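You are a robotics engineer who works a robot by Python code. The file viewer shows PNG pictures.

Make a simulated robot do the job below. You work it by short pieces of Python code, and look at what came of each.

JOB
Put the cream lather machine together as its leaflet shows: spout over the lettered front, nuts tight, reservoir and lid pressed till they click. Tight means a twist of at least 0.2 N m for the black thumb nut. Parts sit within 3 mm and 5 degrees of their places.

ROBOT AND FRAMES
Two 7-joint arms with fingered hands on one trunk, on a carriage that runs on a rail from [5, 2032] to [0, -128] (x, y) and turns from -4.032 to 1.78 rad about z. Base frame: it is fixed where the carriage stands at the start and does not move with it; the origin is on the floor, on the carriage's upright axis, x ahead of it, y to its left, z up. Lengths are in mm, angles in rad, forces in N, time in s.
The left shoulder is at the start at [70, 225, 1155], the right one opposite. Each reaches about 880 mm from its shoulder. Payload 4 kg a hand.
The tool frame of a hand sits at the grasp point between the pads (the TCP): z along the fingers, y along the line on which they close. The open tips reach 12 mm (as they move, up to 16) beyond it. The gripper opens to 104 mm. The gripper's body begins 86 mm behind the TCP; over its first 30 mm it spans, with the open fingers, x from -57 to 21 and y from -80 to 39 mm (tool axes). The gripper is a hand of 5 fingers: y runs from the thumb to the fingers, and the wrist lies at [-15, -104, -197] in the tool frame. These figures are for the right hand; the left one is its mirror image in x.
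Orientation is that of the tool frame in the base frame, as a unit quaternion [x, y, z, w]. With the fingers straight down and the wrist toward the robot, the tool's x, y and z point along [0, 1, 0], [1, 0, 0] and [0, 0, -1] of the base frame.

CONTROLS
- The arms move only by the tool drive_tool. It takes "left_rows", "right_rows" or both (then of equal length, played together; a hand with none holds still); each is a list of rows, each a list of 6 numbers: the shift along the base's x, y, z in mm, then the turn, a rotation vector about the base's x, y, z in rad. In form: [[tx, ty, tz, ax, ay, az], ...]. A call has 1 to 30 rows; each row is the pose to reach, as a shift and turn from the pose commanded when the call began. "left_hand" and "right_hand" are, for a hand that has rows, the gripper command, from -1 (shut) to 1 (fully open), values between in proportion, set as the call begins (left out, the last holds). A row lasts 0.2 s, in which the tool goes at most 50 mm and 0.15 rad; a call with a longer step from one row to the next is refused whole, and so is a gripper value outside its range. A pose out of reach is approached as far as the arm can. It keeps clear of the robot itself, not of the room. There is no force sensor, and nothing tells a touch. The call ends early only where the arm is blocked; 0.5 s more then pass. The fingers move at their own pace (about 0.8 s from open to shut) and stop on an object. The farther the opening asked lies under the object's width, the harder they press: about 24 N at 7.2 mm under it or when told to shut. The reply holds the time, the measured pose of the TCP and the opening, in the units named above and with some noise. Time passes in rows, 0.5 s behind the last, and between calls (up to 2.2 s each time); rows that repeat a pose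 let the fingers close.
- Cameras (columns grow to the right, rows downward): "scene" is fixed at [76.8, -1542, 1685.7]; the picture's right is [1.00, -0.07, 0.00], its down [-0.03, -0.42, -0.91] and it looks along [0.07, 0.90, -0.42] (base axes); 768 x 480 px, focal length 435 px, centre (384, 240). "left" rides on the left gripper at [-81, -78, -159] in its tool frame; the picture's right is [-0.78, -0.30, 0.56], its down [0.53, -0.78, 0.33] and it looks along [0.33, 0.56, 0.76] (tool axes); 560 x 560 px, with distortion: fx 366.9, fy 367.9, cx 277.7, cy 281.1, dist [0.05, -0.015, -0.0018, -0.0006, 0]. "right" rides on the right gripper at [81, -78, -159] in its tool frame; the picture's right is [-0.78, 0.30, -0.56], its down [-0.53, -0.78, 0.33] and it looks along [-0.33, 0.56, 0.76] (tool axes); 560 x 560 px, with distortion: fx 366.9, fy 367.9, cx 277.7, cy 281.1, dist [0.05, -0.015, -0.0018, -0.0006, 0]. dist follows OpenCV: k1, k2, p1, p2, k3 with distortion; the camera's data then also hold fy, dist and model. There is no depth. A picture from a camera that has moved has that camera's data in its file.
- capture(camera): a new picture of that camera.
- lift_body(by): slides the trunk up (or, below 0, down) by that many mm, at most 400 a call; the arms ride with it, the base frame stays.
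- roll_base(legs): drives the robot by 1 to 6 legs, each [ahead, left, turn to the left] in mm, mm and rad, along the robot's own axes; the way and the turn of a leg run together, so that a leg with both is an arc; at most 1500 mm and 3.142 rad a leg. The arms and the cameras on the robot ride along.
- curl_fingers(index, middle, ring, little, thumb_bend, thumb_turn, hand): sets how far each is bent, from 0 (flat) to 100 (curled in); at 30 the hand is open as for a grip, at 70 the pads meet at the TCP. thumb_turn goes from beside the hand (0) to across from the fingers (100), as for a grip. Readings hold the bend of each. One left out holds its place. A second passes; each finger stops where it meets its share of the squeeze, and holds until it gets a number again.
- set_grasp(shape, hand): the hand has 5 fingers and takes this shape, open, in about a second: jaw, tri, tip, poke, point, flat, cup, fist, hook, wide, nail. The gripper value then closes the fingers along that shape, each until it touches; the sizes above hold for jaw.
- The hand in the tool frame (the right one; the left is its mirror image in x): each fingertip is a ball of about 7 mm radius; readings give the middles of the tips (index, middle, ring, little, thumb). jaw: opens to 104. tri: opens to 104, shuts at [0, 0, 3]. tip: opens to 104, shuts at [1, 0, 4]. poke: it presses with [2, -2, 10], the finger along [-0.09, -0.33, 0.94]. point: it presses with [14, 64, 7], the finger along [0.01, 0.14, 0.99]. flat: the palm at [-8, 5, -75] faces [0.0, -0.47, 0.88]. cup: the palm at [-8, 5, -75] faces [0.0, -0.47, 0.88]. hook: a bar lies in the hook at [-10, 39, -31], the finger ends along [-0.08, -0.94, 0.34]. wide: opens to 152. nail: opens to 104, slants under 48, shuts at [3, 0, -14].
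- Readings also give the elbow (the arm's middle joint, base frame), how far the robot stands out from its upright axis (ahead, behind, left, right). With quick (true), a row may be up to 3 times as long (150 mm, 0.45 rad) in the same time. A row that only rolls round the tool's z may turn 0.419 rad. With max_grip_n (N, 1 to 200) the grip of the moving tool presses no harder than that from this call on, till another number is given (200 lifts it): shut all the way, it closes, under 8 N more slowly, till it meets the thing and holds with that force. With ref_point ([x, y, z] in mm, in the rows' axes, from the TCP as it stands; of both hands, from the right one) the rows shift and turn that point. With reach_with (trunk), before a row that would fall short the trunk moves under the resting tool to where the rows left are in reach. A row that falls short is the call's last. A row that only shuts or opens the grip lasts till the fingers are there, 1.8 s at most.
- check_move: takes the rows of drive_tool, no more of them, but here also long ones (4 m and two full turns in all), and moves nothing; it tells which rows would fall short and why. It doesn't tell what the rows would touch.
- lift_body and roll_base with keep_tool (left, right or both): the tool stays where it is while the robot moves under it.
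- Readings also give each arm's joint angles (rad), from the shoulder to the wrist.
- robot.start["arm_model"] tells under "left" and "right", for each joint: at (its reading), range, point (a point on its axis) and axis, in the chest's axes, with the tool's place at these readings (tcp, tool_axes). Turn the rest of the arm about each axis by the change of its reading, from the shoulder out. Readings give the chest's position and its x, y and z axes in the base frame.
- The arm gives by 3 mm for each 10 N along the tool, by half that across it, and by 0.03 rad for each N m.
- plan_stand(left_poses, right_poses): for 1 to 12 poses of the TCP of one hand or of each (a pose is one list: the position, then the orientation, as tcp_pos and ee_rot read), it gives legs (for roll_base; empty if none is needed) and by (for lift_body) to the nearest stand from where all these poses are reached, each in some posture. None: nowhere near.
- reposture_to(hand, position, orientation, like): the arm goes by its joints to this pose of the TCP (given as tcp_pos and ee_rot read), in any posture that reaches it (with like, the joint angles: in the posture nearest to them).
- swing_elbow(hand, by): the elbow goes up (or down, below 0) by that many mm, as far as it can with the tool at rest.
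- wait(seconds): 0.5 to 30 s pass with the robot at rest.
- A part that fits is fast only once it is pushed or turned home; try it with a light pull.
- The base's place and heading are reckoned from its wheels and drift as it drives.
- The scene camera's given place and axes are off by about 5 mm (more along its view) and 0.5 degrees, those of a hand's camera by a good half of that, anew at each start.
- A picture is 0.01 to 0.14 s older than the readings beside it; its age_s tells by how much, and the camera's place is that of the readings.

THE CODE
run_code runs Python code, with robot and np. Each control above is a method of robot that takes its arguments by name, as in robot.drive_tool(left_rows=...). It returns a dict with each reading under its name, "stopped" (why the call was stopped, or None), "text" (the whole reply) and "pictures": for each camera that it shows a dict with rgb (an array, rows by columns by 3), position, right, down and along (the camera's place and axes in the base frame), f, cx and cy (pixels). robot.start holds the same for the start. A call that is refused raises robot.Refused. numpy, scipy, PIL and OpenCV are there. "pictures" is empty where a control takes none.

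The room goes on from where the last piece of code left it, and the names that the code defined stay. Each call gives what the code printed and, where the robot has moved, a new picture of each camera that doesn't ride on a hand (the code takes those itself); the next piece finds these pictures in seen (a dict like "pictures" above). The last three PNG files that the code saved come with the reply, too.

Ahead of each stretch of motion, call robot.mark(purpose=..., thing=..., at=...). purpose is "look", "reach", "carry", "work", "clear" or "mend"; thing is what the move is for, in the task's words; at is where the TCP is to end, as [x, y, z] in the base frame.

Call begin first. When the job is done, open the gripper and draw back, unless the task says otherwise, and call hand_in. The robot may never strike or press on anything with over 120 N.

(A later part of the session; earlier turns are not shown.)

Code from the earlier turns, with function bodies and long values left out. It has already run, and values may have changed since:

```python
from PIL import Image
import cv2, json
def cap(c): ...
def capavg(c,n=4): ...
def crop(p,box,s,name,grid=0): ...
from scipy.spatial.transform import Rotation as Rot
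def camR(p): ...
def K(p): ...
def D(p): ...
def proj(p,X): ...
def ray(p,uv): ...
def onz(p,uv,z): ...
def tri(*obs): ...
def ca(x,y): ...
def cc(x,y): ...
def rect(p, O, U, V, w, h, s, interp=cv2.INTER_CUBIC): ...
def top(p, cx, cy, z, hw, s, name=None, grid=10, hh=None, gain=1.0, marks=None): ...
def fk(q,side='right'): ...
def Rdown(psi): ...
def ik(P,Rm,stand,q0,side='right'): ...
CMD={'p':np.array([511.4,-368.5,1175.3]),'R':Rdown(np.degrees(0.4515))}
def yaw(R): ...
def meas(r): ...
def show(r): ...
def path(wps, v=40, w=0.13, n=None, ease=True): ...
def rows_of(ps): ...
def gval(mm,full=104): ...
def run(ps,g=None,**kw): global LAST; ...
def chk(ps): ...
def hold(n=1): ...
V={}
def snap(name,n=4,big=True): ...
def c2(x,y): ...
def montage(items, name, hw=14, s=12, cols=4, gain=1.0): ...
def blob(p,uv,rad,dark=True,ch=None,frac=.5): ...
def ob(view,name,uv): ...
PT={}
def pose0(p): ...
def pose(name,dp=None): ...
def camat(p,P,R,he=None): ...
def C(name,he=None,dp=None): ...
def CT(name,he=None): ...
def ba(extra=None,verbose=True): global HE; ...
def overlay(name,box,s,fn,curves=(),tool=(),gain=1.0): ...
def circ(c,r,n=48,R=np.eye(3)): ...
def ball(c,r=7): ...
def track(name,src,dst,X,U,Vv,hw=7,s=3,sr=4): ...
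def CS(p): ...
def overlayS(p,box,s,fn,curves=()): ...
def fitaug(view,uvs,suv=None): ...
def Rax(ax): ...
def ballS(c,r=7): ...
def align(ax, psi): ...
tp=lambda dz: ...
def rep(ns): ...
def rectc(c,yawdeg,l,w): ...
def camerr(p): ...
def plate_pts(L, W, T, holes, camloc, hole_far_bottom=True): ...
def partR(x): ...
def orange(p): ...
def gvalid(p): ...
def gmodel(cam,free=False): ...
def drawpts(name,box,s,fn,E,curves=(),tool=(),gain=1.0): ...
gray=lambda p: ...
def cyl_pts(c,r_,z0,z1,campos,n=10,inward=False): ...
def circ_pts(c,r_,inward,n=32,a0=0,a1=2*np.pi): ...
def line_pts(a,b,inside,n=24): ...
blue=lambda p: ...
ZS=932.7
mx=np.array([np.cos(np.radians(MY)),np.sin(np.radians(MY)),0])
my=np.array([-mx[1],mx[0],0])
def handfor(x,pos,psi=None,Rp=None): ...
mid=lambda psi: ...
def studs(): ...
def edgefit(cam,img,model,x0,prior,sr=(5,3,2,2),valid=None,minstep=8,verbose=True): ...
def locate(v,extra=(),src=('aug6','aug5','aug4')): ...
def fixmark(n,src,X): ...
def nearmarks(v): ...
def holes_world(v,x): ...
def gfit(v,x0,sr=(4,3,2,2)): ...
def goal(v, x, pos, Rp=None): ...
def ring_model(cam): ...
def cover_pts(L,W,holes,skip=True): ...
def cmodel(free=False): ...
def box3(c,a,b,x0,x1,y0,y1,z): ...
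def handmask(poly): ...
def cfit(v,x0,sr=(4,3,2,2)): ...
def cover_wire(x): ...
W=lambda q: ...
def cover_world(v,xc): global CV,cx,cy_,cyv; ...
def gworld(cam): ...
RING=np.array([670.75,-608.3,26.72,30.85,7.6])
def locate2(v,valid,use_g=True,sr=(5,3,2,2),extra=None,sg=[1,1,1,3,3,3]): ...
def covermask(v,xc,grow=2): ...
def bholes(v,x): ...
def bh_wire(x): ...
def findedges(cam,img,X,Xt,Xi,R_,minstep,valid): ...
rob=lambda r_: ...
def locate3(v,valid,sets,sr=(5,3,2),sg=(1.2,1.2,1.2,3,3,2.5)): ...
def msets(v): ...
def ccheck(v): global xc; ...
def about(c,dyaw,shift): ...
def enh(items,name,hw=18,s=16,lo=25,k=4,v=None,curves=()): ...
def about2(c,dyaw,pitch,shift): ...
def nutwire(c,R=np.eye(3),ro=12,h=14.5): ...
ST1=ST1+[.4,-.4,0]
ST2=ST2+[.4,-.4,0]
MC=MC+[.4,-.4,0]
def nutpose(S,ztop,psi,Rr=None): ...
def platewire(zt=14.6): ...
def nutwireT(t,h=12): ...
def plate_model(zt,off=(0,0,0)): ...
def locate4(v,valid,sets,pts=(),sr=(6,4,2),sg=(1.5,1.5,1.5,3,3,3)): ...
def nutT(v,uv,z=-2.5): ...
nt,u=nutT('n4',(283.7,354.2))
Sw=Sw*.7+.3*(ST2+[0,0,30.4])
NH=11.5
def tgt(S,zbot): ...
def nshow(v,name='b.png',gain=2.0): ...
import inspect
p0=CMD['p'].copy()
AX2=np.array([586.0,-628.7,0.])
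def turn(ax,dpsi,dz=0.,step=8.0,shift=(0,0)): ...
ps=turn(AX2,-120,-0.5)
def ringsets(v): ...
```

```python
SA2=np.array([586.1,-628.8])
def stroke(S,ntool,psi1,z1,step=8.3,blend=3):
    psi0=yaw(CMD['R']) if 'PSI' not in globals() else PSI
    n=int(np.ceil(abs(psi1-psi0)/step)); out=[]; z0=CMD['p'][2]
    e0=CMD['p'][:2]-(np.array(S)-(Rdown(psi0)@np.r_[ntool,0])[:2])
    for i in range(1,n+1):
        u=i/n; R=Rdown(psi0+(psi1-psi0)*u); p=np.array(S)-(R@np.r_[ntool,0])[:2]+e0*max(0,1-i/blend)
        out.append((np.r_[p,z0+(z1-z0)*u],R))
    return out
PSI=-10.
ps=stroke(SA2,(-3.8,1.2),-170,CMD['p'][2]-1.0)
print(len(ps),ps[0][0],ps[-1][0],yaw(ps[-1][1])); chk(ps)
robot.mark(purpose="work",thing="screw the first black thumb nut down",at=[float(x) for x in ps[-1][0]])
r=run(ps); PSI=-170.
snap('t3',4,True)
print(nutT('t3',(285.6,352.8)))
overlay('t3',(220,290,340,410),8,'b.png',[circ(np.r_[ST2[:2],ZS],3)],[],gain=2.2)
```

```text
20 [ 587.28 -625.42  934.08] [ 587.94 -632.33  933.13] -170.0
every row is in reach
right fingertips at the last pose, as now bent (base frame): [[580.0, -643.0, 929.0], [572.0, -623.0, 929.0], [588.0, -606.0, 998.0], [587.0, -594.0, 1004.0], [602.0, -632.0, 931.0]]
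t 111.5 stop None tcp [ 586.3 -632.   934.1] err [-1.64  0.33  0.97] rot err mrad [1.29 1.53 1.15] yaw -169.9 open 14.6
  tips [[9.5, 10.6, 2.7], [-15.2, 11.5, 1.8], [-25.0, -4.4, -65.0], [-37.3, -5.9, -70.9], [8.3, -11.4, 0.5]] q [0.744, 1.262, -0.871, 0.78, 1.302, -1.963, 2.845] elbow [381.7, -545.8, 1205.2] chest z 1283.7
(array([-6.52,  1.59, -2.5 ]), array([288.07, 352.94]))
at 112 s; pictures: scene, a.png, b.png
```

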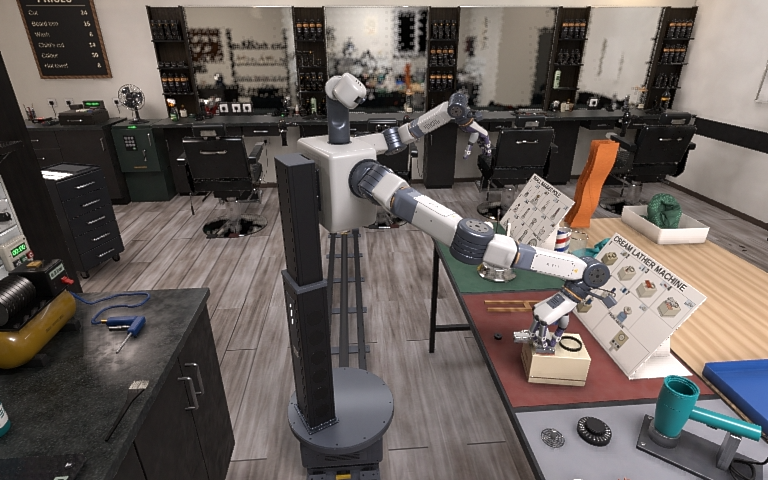

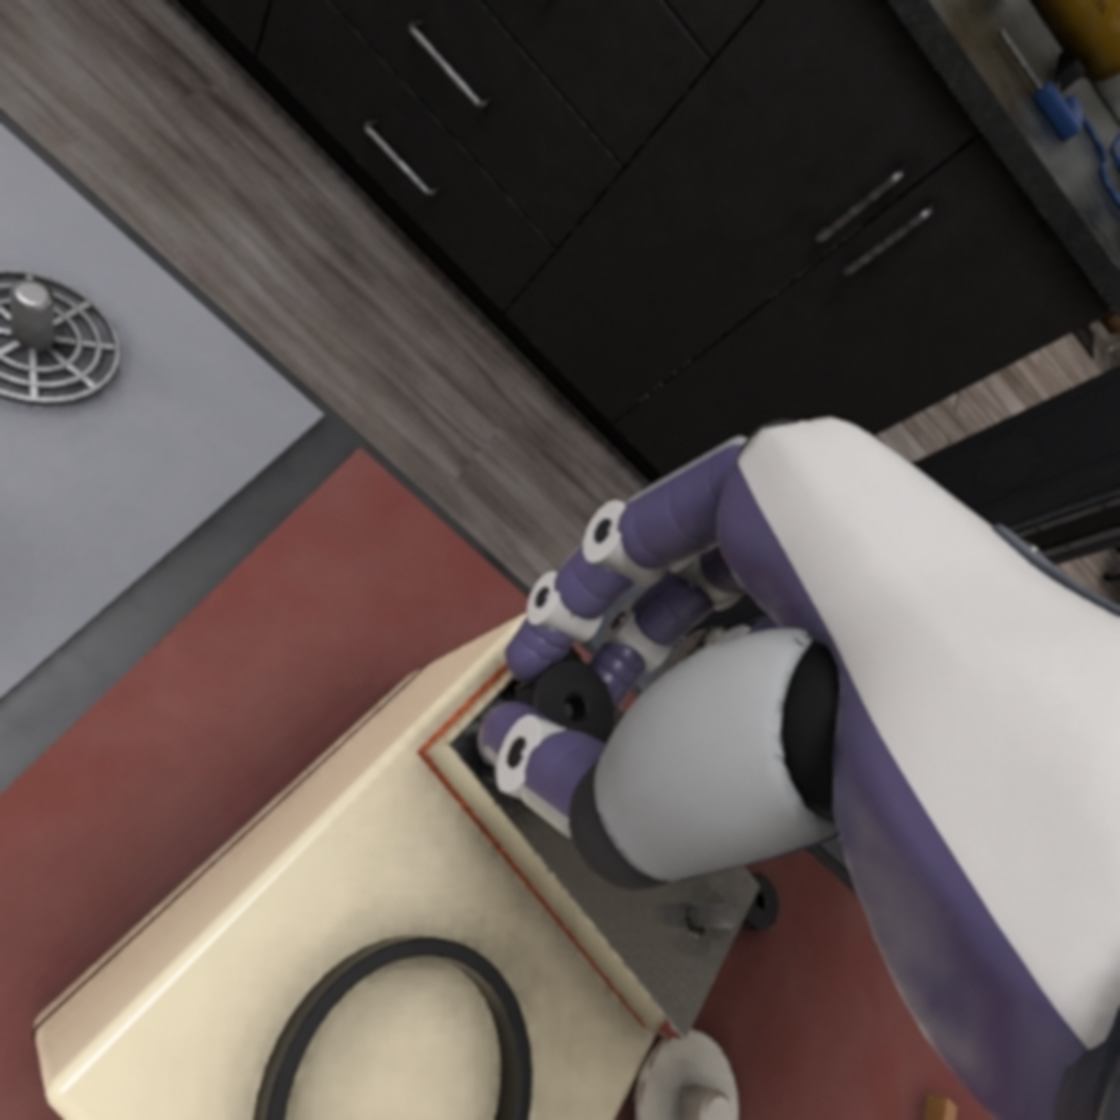

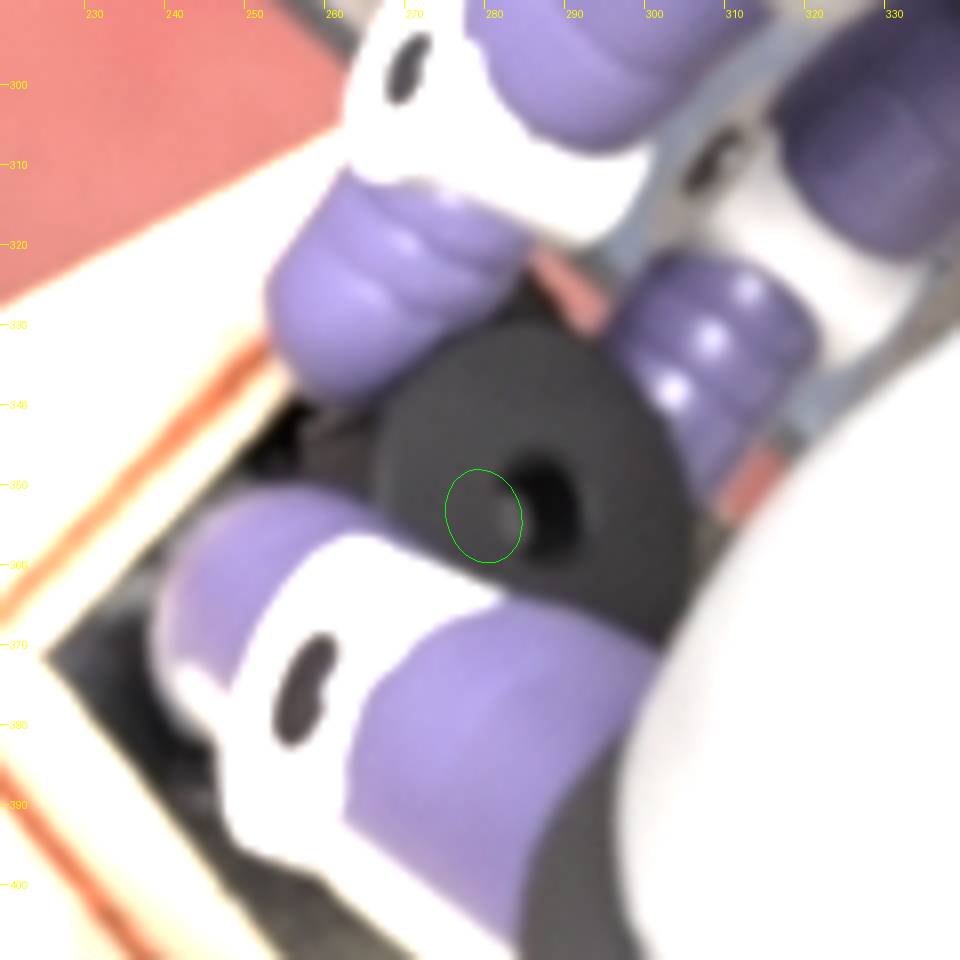

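```python
snap('t3',12,False)
def zoomhole(v,c,hw=14,s=16,gain=4):
    p=V[v]['rgb'].astype(np.float32); t=(np.arange(2*hw*s)+.5)/s-hw; X,Y=np.meshgrid(t+c[0],t+c[1])
    a=cv2.remap(p,X.astype(np.float32),Y.astype(np.float32),cv2.INTER_CUBIC); return np.clip(a*gain,0,255).astype(np.uint8)
ims=[zoomhole(v,c,gain=g) for v,c,g in [('t0',(281,354),5),('t1',(281.5,354),5),('t2',(284,352.5),4),('t3',(286.5,353),4)]]
Image.fromarray(np.vstack([np.hstack(ims[:2]),np.hstack(ims[2:])])).save('a.png')
overlay('t3',(100,280,420,560),3.5,'b.png',platewire()+[circ(np.r_[RING[:2],MC[2]+RING[4]],RING[2]),circ(np.r_[RING[:2],MC[2]+RING[4]],RING[3]),circ(np.r_[ST1[:2],ZS],3),circ(np.r_[ST2[:2],ZS],3)],[],gain=1.2)
sc=capavg('scene',12); Image.fromarray(np.clip(sc['rgb']*1.3,0,255).astype(np.uint8)).crop((500,300,600,390)).resize((1000,900),Image.BICUBIC).save('c.png')
```

```text
at 112 s; pictures: a.png, b.png, c.png
```

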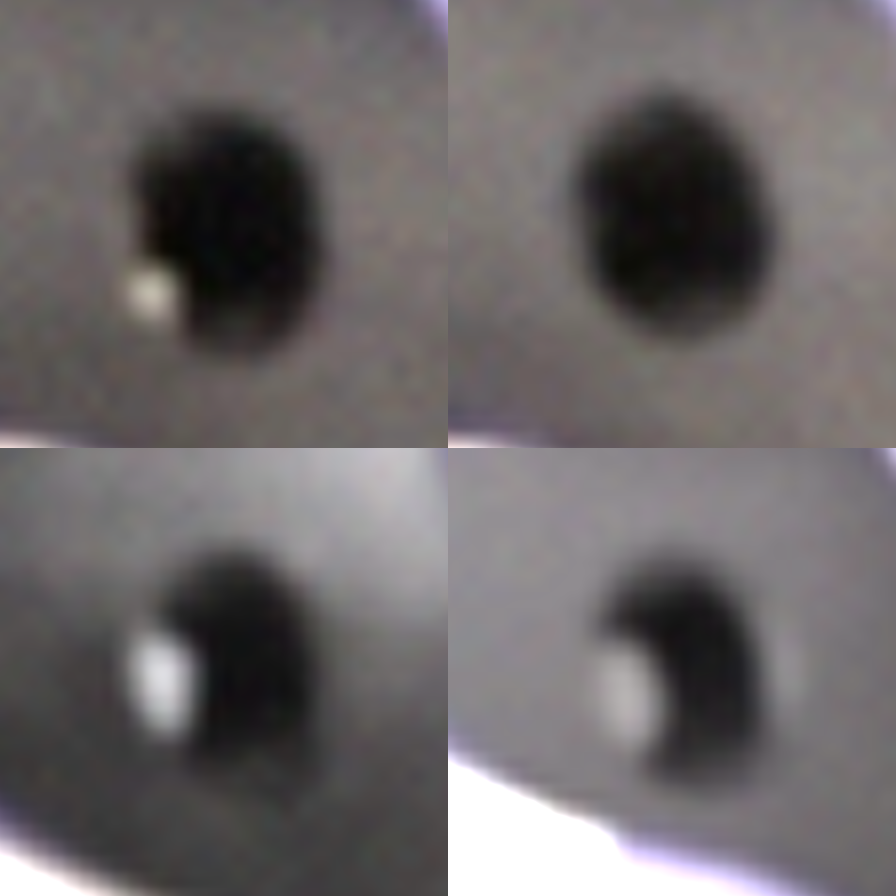

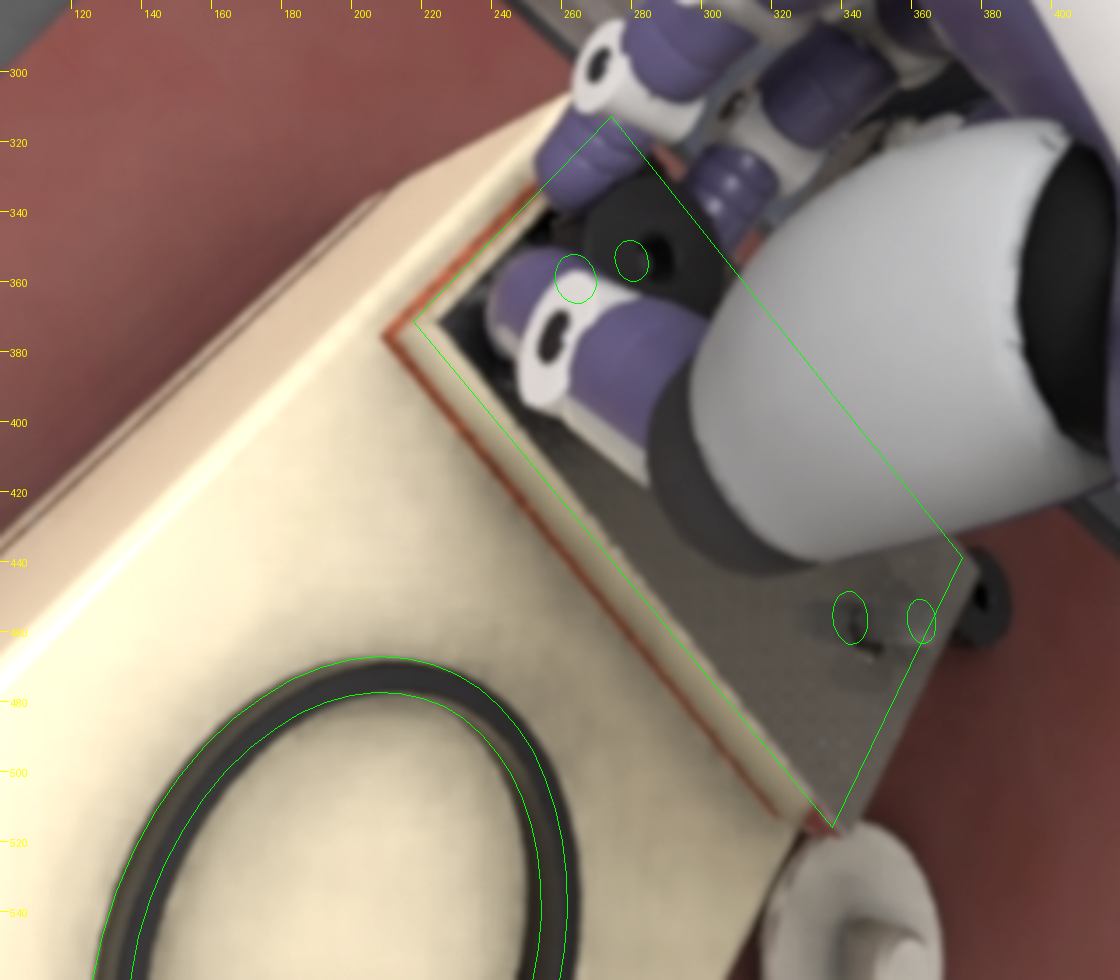

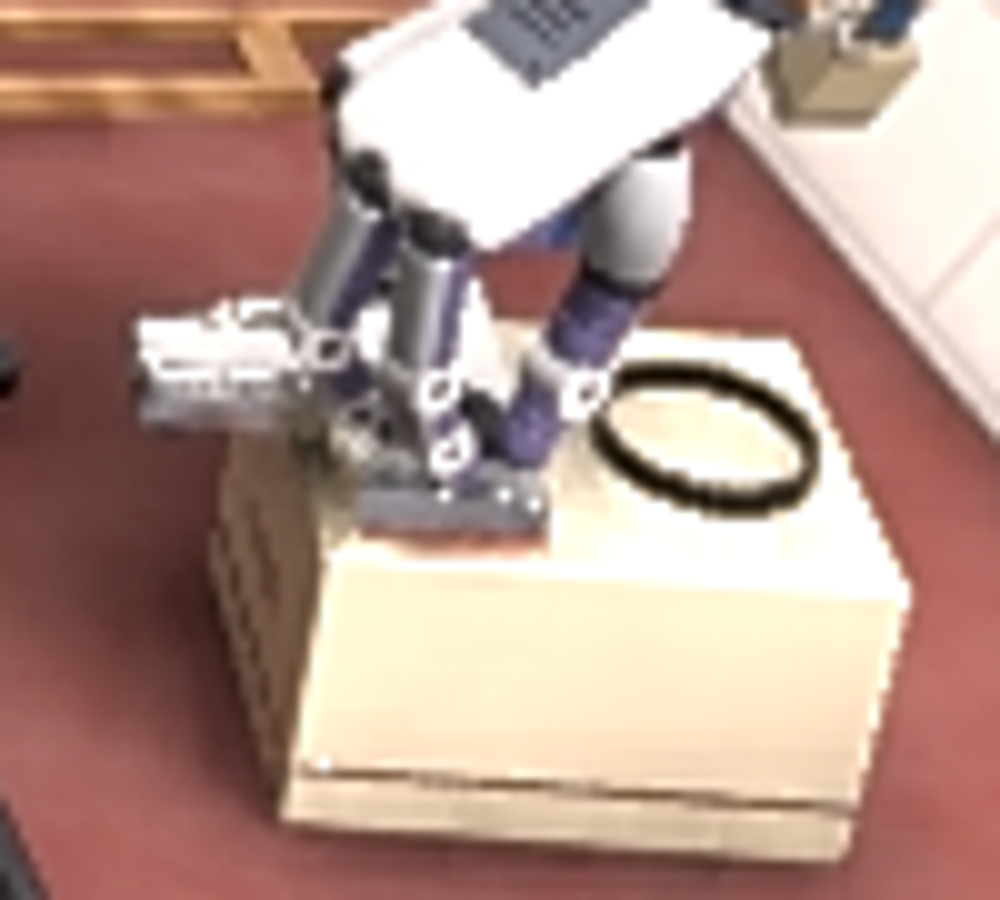

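```python
hm2=handmask([[(245,330),(262,285),(300,245),(370,205),(560,205),(560,560),(400,460),(300,450),(240,400)]])
hm3=handmask([[(245,330),(262,285),(300,245),(370,205),(560,205),(560,560),(420,430),(300,450),(235,390)]])
u1=blob(V['t2'],(157,277.5),7,dark=False); print(u1)
locate4('t2',hm2,ringsets('t2'),pts=[(np.r_[ST1[:2],ZS][None],u1,.4)])
locate4('t3',hm3,ringsets('t3'))
def pw(zt): return [box3(MC,mx,my,-25,25,-50,50,zt),circ(ST1+[0,0,zt],3.8)]
ex=[circ(np.r_[RING[:2],MC[2]+RING[4]],RING[2]),circ(np.r_[RING[:2],MC[2]+RING[4]],RING[3]),circ(np.r_[ST1[:2],ZS],3),circ(np.r_[ST2[:2],ZS],3)]
overlay('t2',(70,220,310,430),4.5,'a.png',pw(14.6)+pw(18)+ex,[],gain=1.2)
overlay('t3',(190,300,400,530),4.5,'b.png',pw(14.6)+pw(18)+ex,[],gain=1.4)
```

```text
[157.44 277.37]
t2 dp [-0.43  0.9   0.19  1.28 -0.4   2.04] pose-cmd [-0.91  1.56  0.93] [ 1.04 -3.22  3.63] n [77] rms 0.26 [[0.3, -0.0]]
t3 dp [ 0.8  -1.88 -0.   -0.07  0.35 -0.71] pose-cmd [ 0.15 -1.75  0.39] [ 0.58  1.12 -0.13] n [51] rms 0.31 []
at 112 s; pictures: a.png, b.png
```

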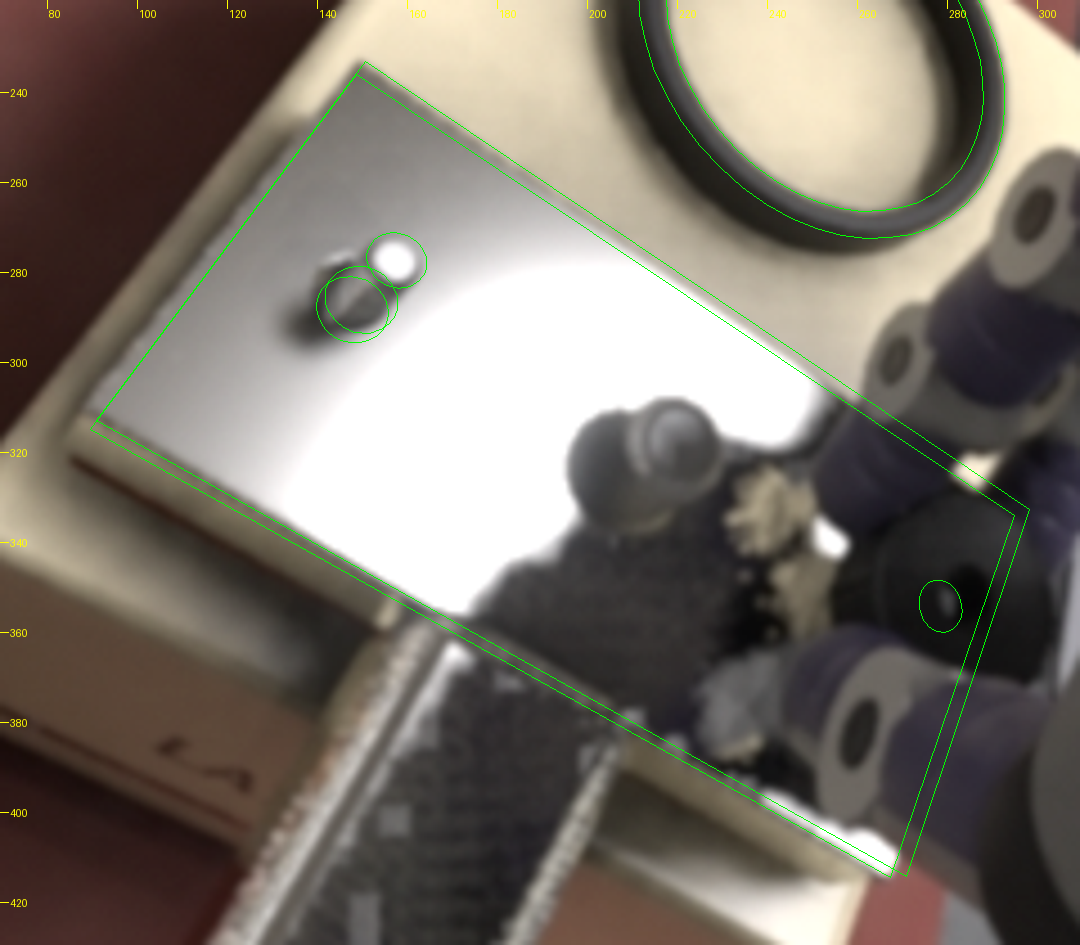

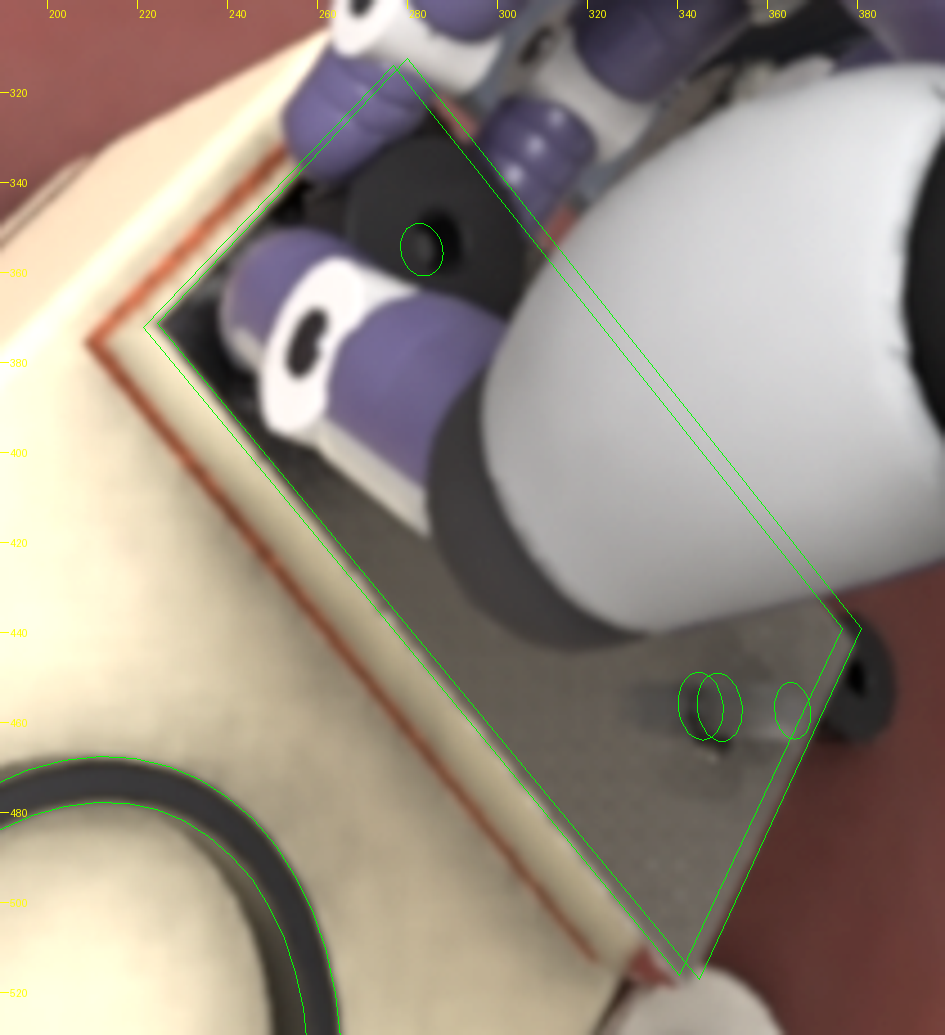

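```python
def npose(S,ntool,psi,z): R=Rdown(psi); return np.r_[np.array(S)-(R@np.r_[ntool,0])[:2],z],R
def backswing(S,ntool,psi0,psi1,zup,z1,fast=20.):
    # open, rise, pure rolls, come down
    ps=[(CMD['p']+[0,0,.5],CMD['R'])]
    ps.append(npose(S,(-1.5,0),psi0,CMD['p'][2]+5)); ps.append(npose(S,(0,0),psi0+8,zup))
    a,b=psi0+8,psi1-12; n=int(np.ceil((b-a)/fast))+1; st=np.ones(n); st[0]=.7; st[-1]=.7
    for q in a+(b-a)*np.cumsum(st)/st.sum(): ps.append(npose(S,(0,0),q,zup))
    ps.append(npose(S,np.array(ntool)*.5,psi1-4,zup-2)); ps.append(npose(S,ntool,psi1,zup-.4*(zup-z1))); ps.append(npose(S,ntool,psi1,zup-.8*(zup-z1))); ps.append(npose(S,ntool,psi1,z1))
    return ps
def rows_of(ps):
    return [[float(x) for x in np.r_[p-CMD['p'],Rot.from_matrix(R@CMD['R'].T).as_rotvec()]] for p,R in ps]
ps=backswing(SA2,(-2.8,0),-170,80,949,932.8)
rw=np.array(rows_of(ps)); print(len(ps)); print(rw.round(2)); chk(ps)
```

```text
20
[[ 0.    0.    0.5   0.    0.    0.  ]
 [-1.58  2.06  5.    0.    0.    0.  ]
 [-1.84  3.53 15.87  0.    0.    0.14]
 [-1.84  3.53 15.87  0.    0.    0.37]
 [-1.84  3.53 15.87  0.    0.    0.69]
 [-1.84  3.53 15.87  0.    0.    1.01]
 [-1.84  3.53 15.87  0.    0.    1.34]
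 [-1.84  3.53 15.87  0.    0.    1.66]
 [-1.84  3.53 15.87  0.    0.    1.98]
 [-1.84  3.53 15.87  0.    0.    2.31]
 [-1.84  3.53 15.87  0.    0.    2.63]
 [-1.84  3.53 15.87  0.    0.    2.96]
 [-1.84  3.53 15.87 -0.   -0.   -3.  ]
 [-1.84  3.53 15.87 -0.   -0.   -2.68]
 [-1.84  3.53 15.87 -0.   -0.   -2.36]
 [-1.84  3.53 15.87 -0.   -0.   -2.13]
 [-3.2   3.87 13.87 -0.   -0.   -1.99]
 [-4.6   4.02  9.39 -0.   -0.   -1.92]
 [-4.6   4.02  2.91 -0.   -0.   -1.92]
 [-4.6   4.02 -0.33 -0.   -0.   -1.92]]
right hand would fall short: row 13, 14, 15, 16, 17, 18, 19, 20 (row 13: joint 3, 7 at its end (1 is at the shoulder); short by 1.0 mm and 2.548 rad; another posture of the arm reaches the last pose; with reach_with the robot looks for a place from which the rows are in reach)
right fingertips at the last pose, as now bent (base frame): [[576.0, -616.0, 930.0], [600.0, -618.0, 931.0], [607.0, -636.0, 998.0], [619.0, -640.0, 1004.0], [574.0, -637.0, 932.0]]
at 112 s; pictures: scene
```

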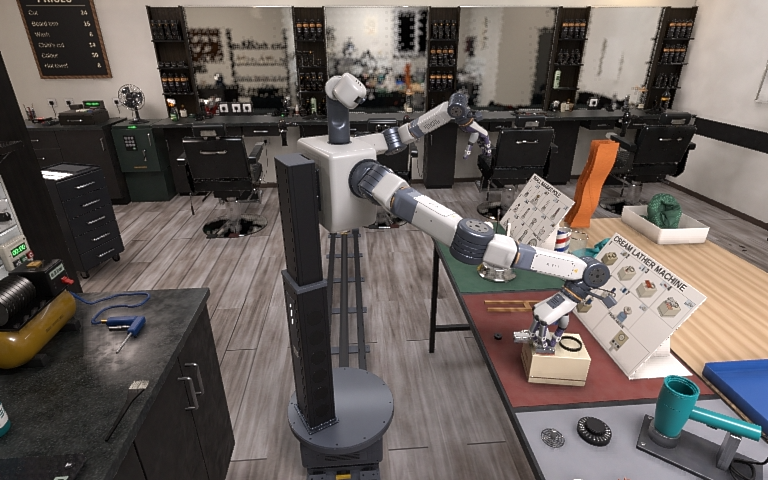

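```python
def rows_of(ps):
    out=[]; prev=np.zeros(3)
    for p,R in ps:
        rv=Rot.from_matrix(R@CMD['R'].T).as_rotvec(); a=np.linalg.norm(rv)
        if a>1e-6:
            c=[rv/a*(a+k*2*np.pi) for k in(-1,0,1)]; rv=min(c,key=lambda x:np.linalg.norm(x-prev))
        prev=rv; out.append([float(x) for x in np.r_[p-CMD['p'],rv]])
    return out
rw=np.array(rows_of(ps)); print(rw[:,5].round(2)); chk(ps)
print(robot.start['arm_model']['right'])
```

```text
[0.   0.   0.14 0.37 0.69 1.01 1.34 1.66 1.98 2.31 2.63 2.96 3.28 3.6  3.93 4.15 4.29 4.36 4.36 4.36]
every row is in reach
right fingertips at the last pose, as now bent (base frame): [[576.0, -616.0, 930.0], [600.0, -618.0, 931.0], [607.0, -636.0, 998.0], [619.0, -640.0, 1004.0], [574.0, -637.0, 932.0]]
{'at': [0.12863, 1.40534, 0.83584, 2.09492, 1.60099, -1.91271, 0.42412], 'range': [[-1.15192, 2.96706], [-0.40143, 2.56563], [-2.56563, 2.56563], [0.03491, 2.51327], [-2.86234, 2.86234], [-2.00713, 2.00713], [-3.00197, 3.00197]], 'point': [[70.0, -155.0, 0.0], [70.0, -225.0, 0.0], [72.1, -325.6, -16.7], [88.6, -562.8, -39.3], [144.2, -541.4, 46.3], [249.5, -457.0, 217.0], [282.6, -457.0, 173.1]], 'axis': [[0.0, -1.0, 0.0], [-0.9917, 0.0, -0.1283], [0.0211, -0.9863, -0.1634], [-0.8206, -0.1104, 0.5607], [0.4838, 0.3878, 0.7845], [0.3287, -0.9113, 0.2477], [0.6019, 0.0, -0.7986]], 'slides': [False, False, False, False, False, False, False], 'tcp': [353.9, -442.0, 19.8], 'tool_axes': [[-0.0001, 1.0, -0.0001], [1.0, 0.0001, 0.0001], [0.0001, -0.0001, -1.0]]}
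at 112 s; pictures: scene
```

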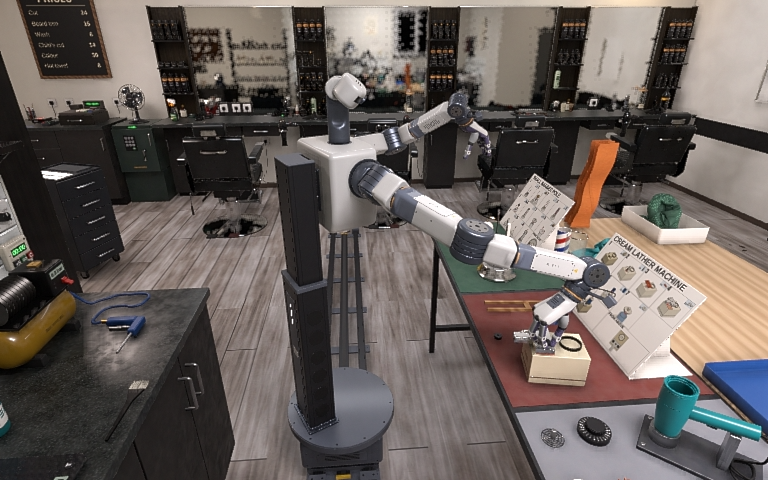

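```python
ps=backswing(SA2,(-2.8,0),-170,80,950,932.8)[:-2]
robot.mark(purpose="reach",thing="first black thumb nut, new hold for the next turn",at=[float(x) for x in ps[-1][0]])
r=run(ps,g=gval(28)); PSI=80.
snap('t4',8,True)
overlay('t4',(210,290,330,410),8,'b.png',[circ(np.r_[ST2[:2],ZS],3),circ(np.r_[ST2[:2],936],12),circ(np.r_[ST2[:2],924],12)],[],gain=2.2)
```

```text
t 116.3 stop None tcp [ 582.5 -629.2  942.6] err [-0.84 -0.89 -0.52] rot err mrad [ 1.99 -0.17  2.27] yaw 80.1 open 29.1
  tips [[9.6, 20.1, 4.2], [-9.5, 20.4, 4.9], [-25.8, -7.7, -55.6], [-36.1, -7.8, -62.2], [0.1, -22.5, 3.0]] q [-0.127, 1.585, -0.562, 0.82, -0.408, 1.344, 1.082] elbow [321.2, -599.9, 1278.2] chest z 1285.5
at 116 s; pictures: scene, a.png, b.png
```

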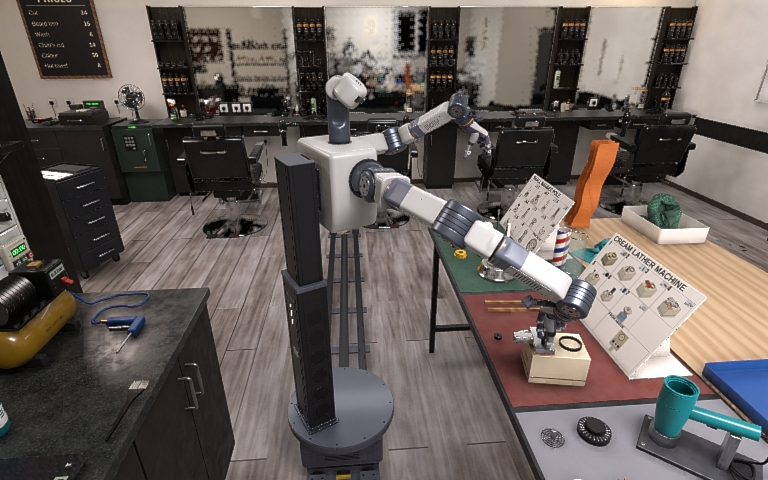

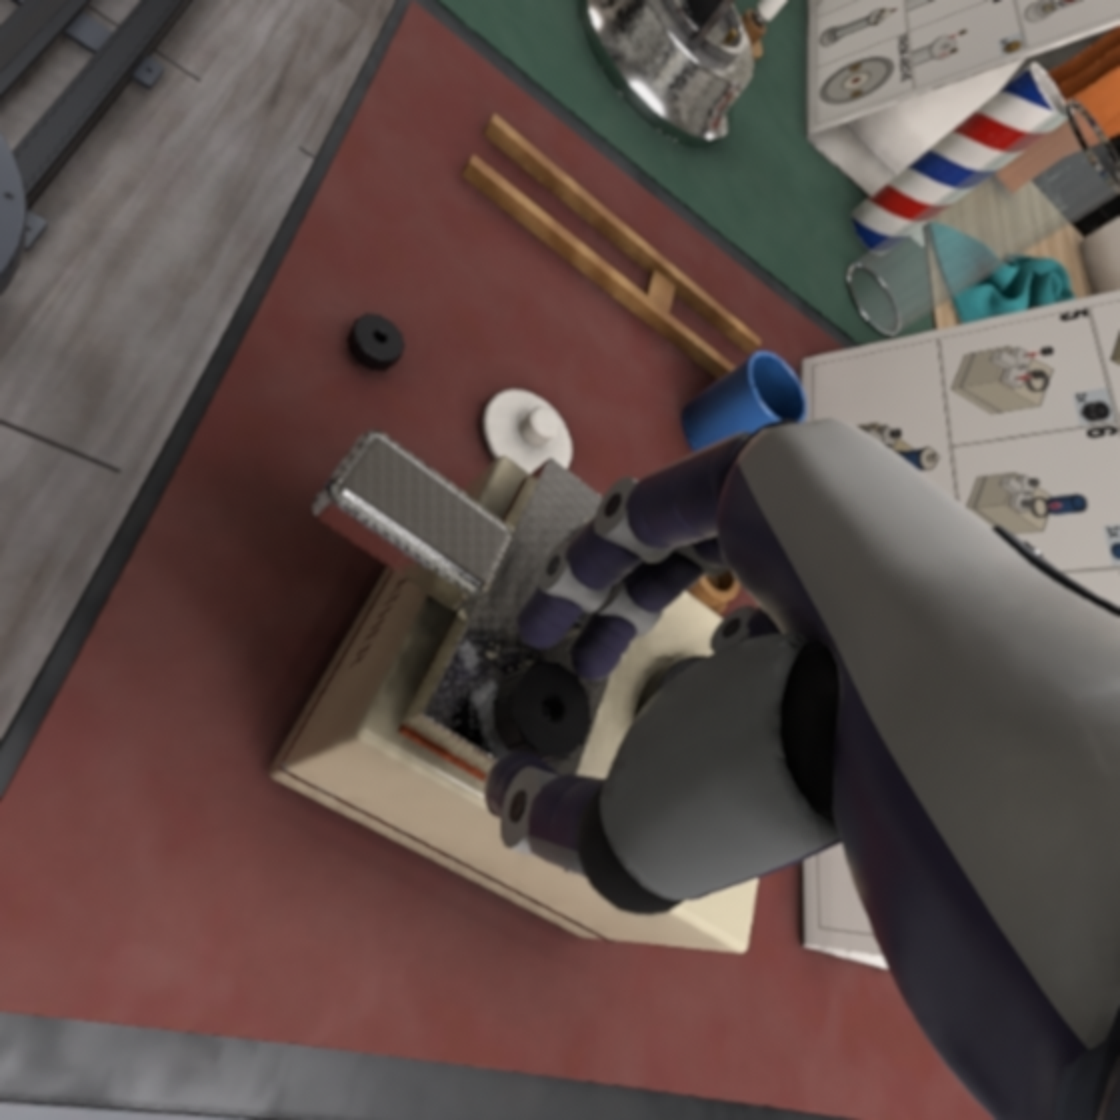

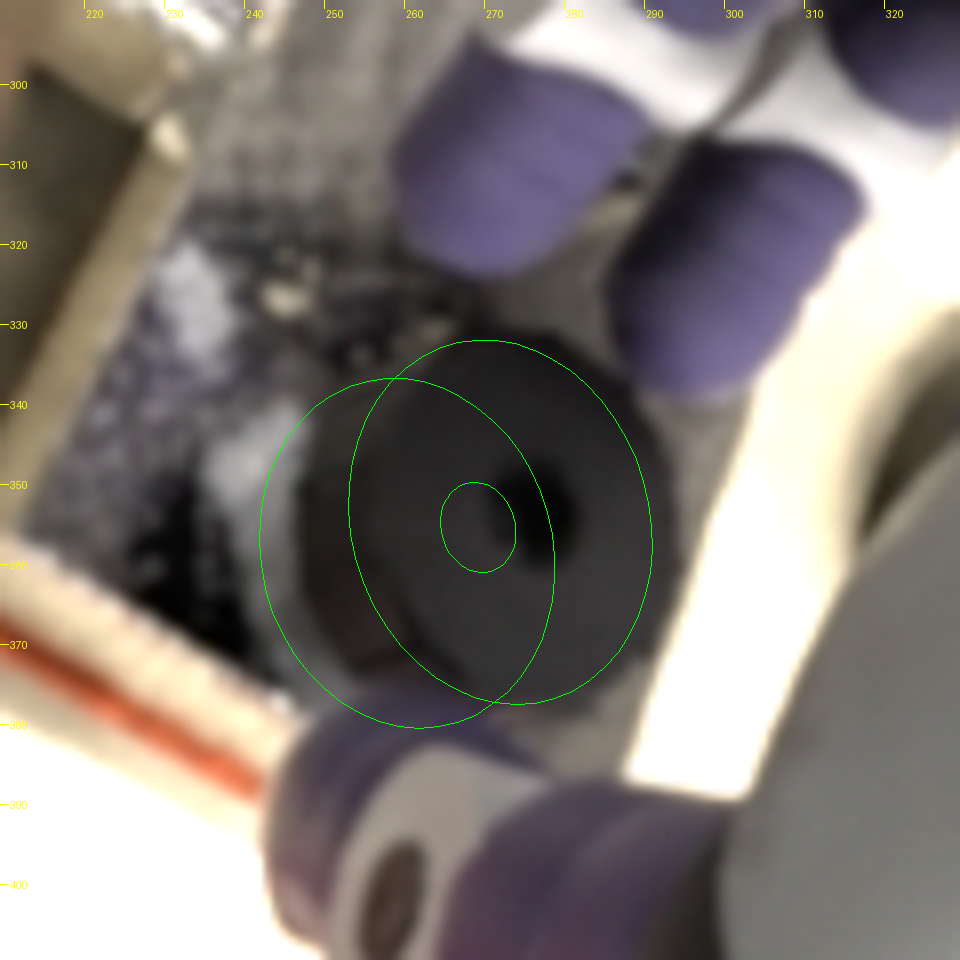

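```python
snap('t4',16,False)
ims=[zoomhole('t4',(276,354),gain=6),zoomhole('t3',(286.5,353),gain=4)]
Image.fromarray(np.hstack(ims)).save('a.png')
overlay('t4',(130,140,330,420),4,'b.png',pw(17.5)+[circ(PT['nut2'],12),circ(PT['nut2'],3.5),circ(np.r_[ST2[:2],936],12)],[],gain=1.6)
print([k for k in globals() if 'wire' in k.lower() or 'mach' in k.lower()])
```

```text
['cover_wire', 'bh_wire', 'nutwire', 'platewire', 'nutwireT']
at 116 s; pictures: a.png, b.png
```

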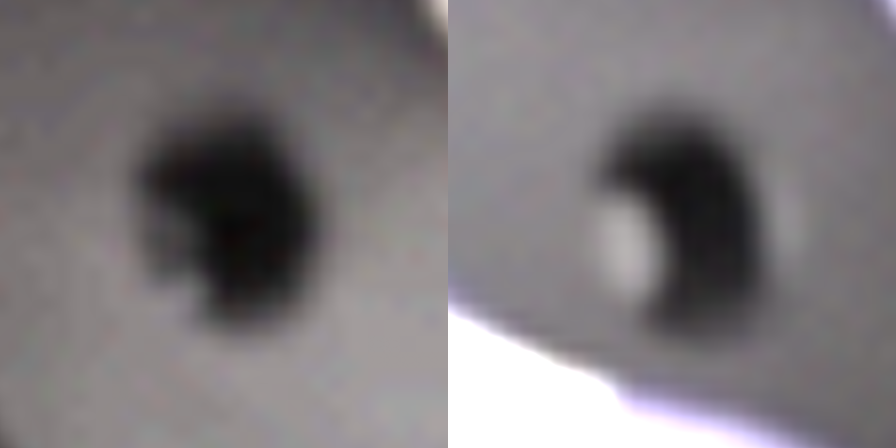

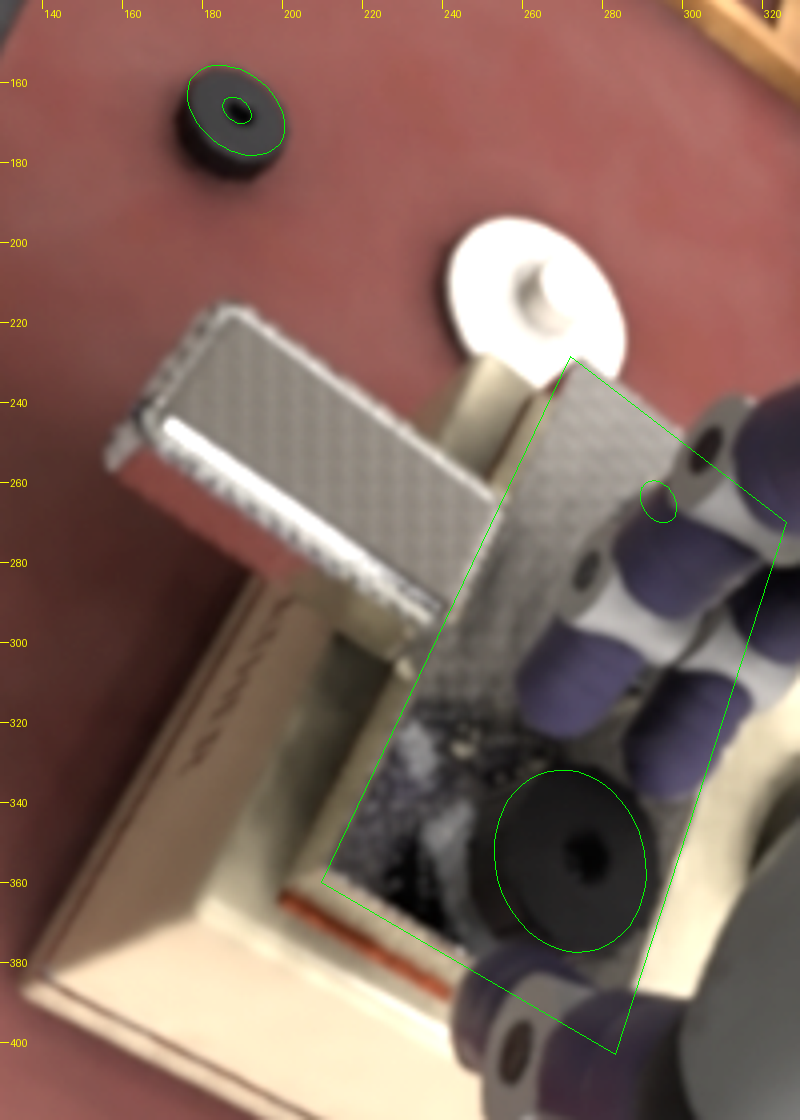

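```python
for zt in (4,5.3,7): print(zt,onz(CT('t4'),(275.8,353.8),zt))
NT=(-1.5,0)
p1=npose(SA2,NT,80,935.3)
robot.mark(purpose="reach",thing="first black thumb nut",at=[float(x) for x in p1[0]])
r=run([npose(SA2,NT,80,938.5),p1])
r=run(hold(2),g=-1,max_grip_n=14)
ps=stroke(SA2,NT,-10,932.8)
robot.mark(purpose="work",thing="screw the first black thumb nut down",at=[float(x) for x in ps[-1][0]])
r=run(ps); PSI=-10.
snap('t5',12,False)
locate4('t5',hm2,ringsets('t5'),pts=[(np.r_[ST1[:2],ZS][None],blob(V['t5'],proj(C('t5'),np.r_[ST1[:2],ZS][None])[0],7,dark=False),.4)])
overlay('t5',(220,290,340,410),8,'b.png',[circ(np.r_[ST2[:2],ZS],3),circ(np.r_[ST2[:2],936],12.3)],[],gain=2.2)
u=proj(C('t5'),np.r_[ST2[:2],936.5][None])[0]
Image.fromarray(np.hstack([zoomhole('t2',(284,352.5),gain=4),zoomhole('t5',u,gain=4)])).save('a.png')
```

```text
4 [-3.31  0.72  4.  ]
5.3 [-3.98  1.34  5.3 ]
7 [-4.87  2.14  7.  ]
t 117.0 stop None tcp [ 582.5 -627.   936.1] err [-2.12  1.54  0.8 ] rot err mrad [ 1.99 -0.17  2.27] yaw 80.1 open 29.1
  tips [[9.6, 20.1, 4.2], [-9.5, 20.4, 4.9], [-25.8, -7.7, -55.6], [-36.1, -7.8, -62.2], [0.1, -22.5, 3.0]] q [-0.099, 1.548, -0.534, 0.796, -0.471, 1.356, 1.096] elbow [322.4, -597.0, 1267.7] chest z 1285.5
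t 118.4 stop None tcp [ 582.5 -627.   936.1] err [-2.12  1.54  0.8 ] rot err mrad [ 1.99 -0.17  2.27] yaw 80.1 open 20.4
  tips [[9.6, 13.6, 3.1], [-9.3, 15.1, 4.1], [-25.3, -6.9, -60.2], [-35.9, -8.3, -66.3], [1.3, -17.4, 1.7]] q [-0.099, 1.548, -0.536, 0.794, -0.471, 1.356, 1.096] elbow [322.4, -597.0, 1267.7] chest z 1285.5
t 121.1 stop None tcp [ 586.7 -625.5  934.8] err [0.34 1.82 2.  ] rot err mrad [-0.25 -2.82 -2.43] yaw -10.1 open 17.4
  tips [[8.1, 12.5, 4.5], [-9.0, 14.4, 2.5], [-25.6, -4.4, -66.3], [-36.6, -5.2, -71.1], [0.7, -16.2, 3.0]] q [0.508, 1.909, -1.415, 1.637, 0.897, -0.147, 1.213] elbow [262.2, -611.4, 1365.6] chest z 1283.9
t5 dp [ 0.12  0.8   0.26  1.22 -0.25  0.89] pose-cmd [0.25 1.53 1.06] [ 1.1  -1.66 -0.33] n [80] rms 0.27 [[0.2, -0.1]]
at 121 s; pictures: scene, b.png, a.png
```

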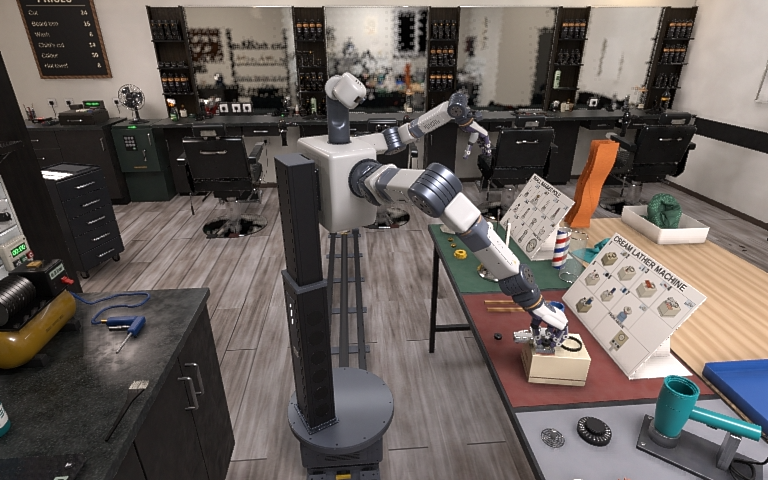

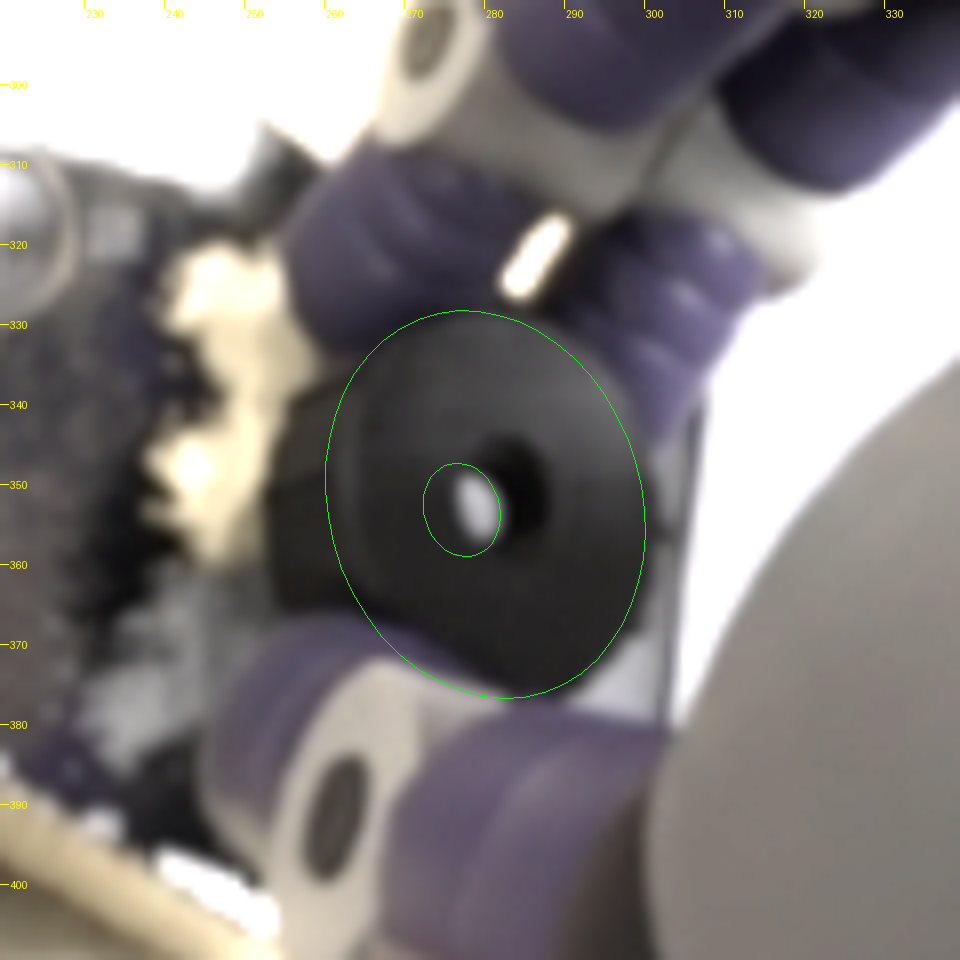

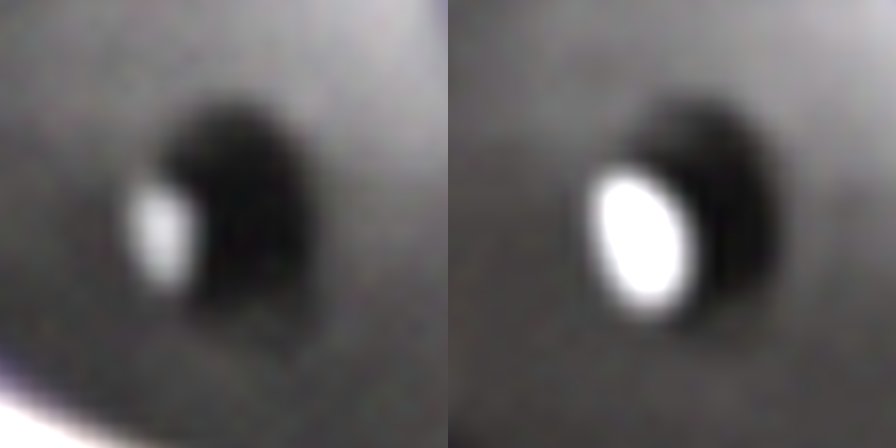

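```python
ps=stroke(SA2,NT,-172,932.0)
chk(ps)
r=run(ps); PSI=-172.
snap('t6',12,False)
locate4('t6',hm3,ringsets('t6'))
overlay('t6',(220,290,340,410),8,'b.png',[circ(np.r_[ST2[:2],ZS],3),circ(np.r_[ST2[:2],936],12.3)],[],gain=2.2)
u=proj(C('t6'),np.r_[ST2[:2],936][None])[0]
Image.fromarray(np.hstack([zoomhole('t3',(286.5,353),gain=4),zoomhole('t6',u,gain=4)])).save('a.png')
```

```text
every row is in reach
right fingertips at the last pose, as now bent (base frame): [[574.0, -639.0, 928.0], [571.0, -623.0, 929.0], [587.0, -604.0, 997.0], [586.0, -592.0, 1003.0], [603.0, -627.0, 929.0]]
t 125.8 stop None tcp [ 585.1 -629.3  934.5] err [-1.21  0.99  2.5 ] rot err mrad [ 1.11  4.33 -2.35] yaw -172.1 open 16.7
  tips [[9.1, 14.1, 3.1], [-9.0, 14.4, 2.5], [-25.6, -4.4, -66.3], [-36.6, -5.2, -71.1], [1.2, -16.6, 3.5]] q [0.904, 1.29, -1.164, 0.77, 1.466, -1.909, 2.887] elbow [385.6, -547.4, 1220.4] chest z 1283.9
t6 dp [ 1.13 -1.83  0.21 -0.04  0.16 -0.72] pose-cmd [ 0.64 -1.44  1.21] [ 0.52  2.32 -1.9 ] n [50] rms 0.28 []
at 126 s; pictures: scene, b.png, a.png
```

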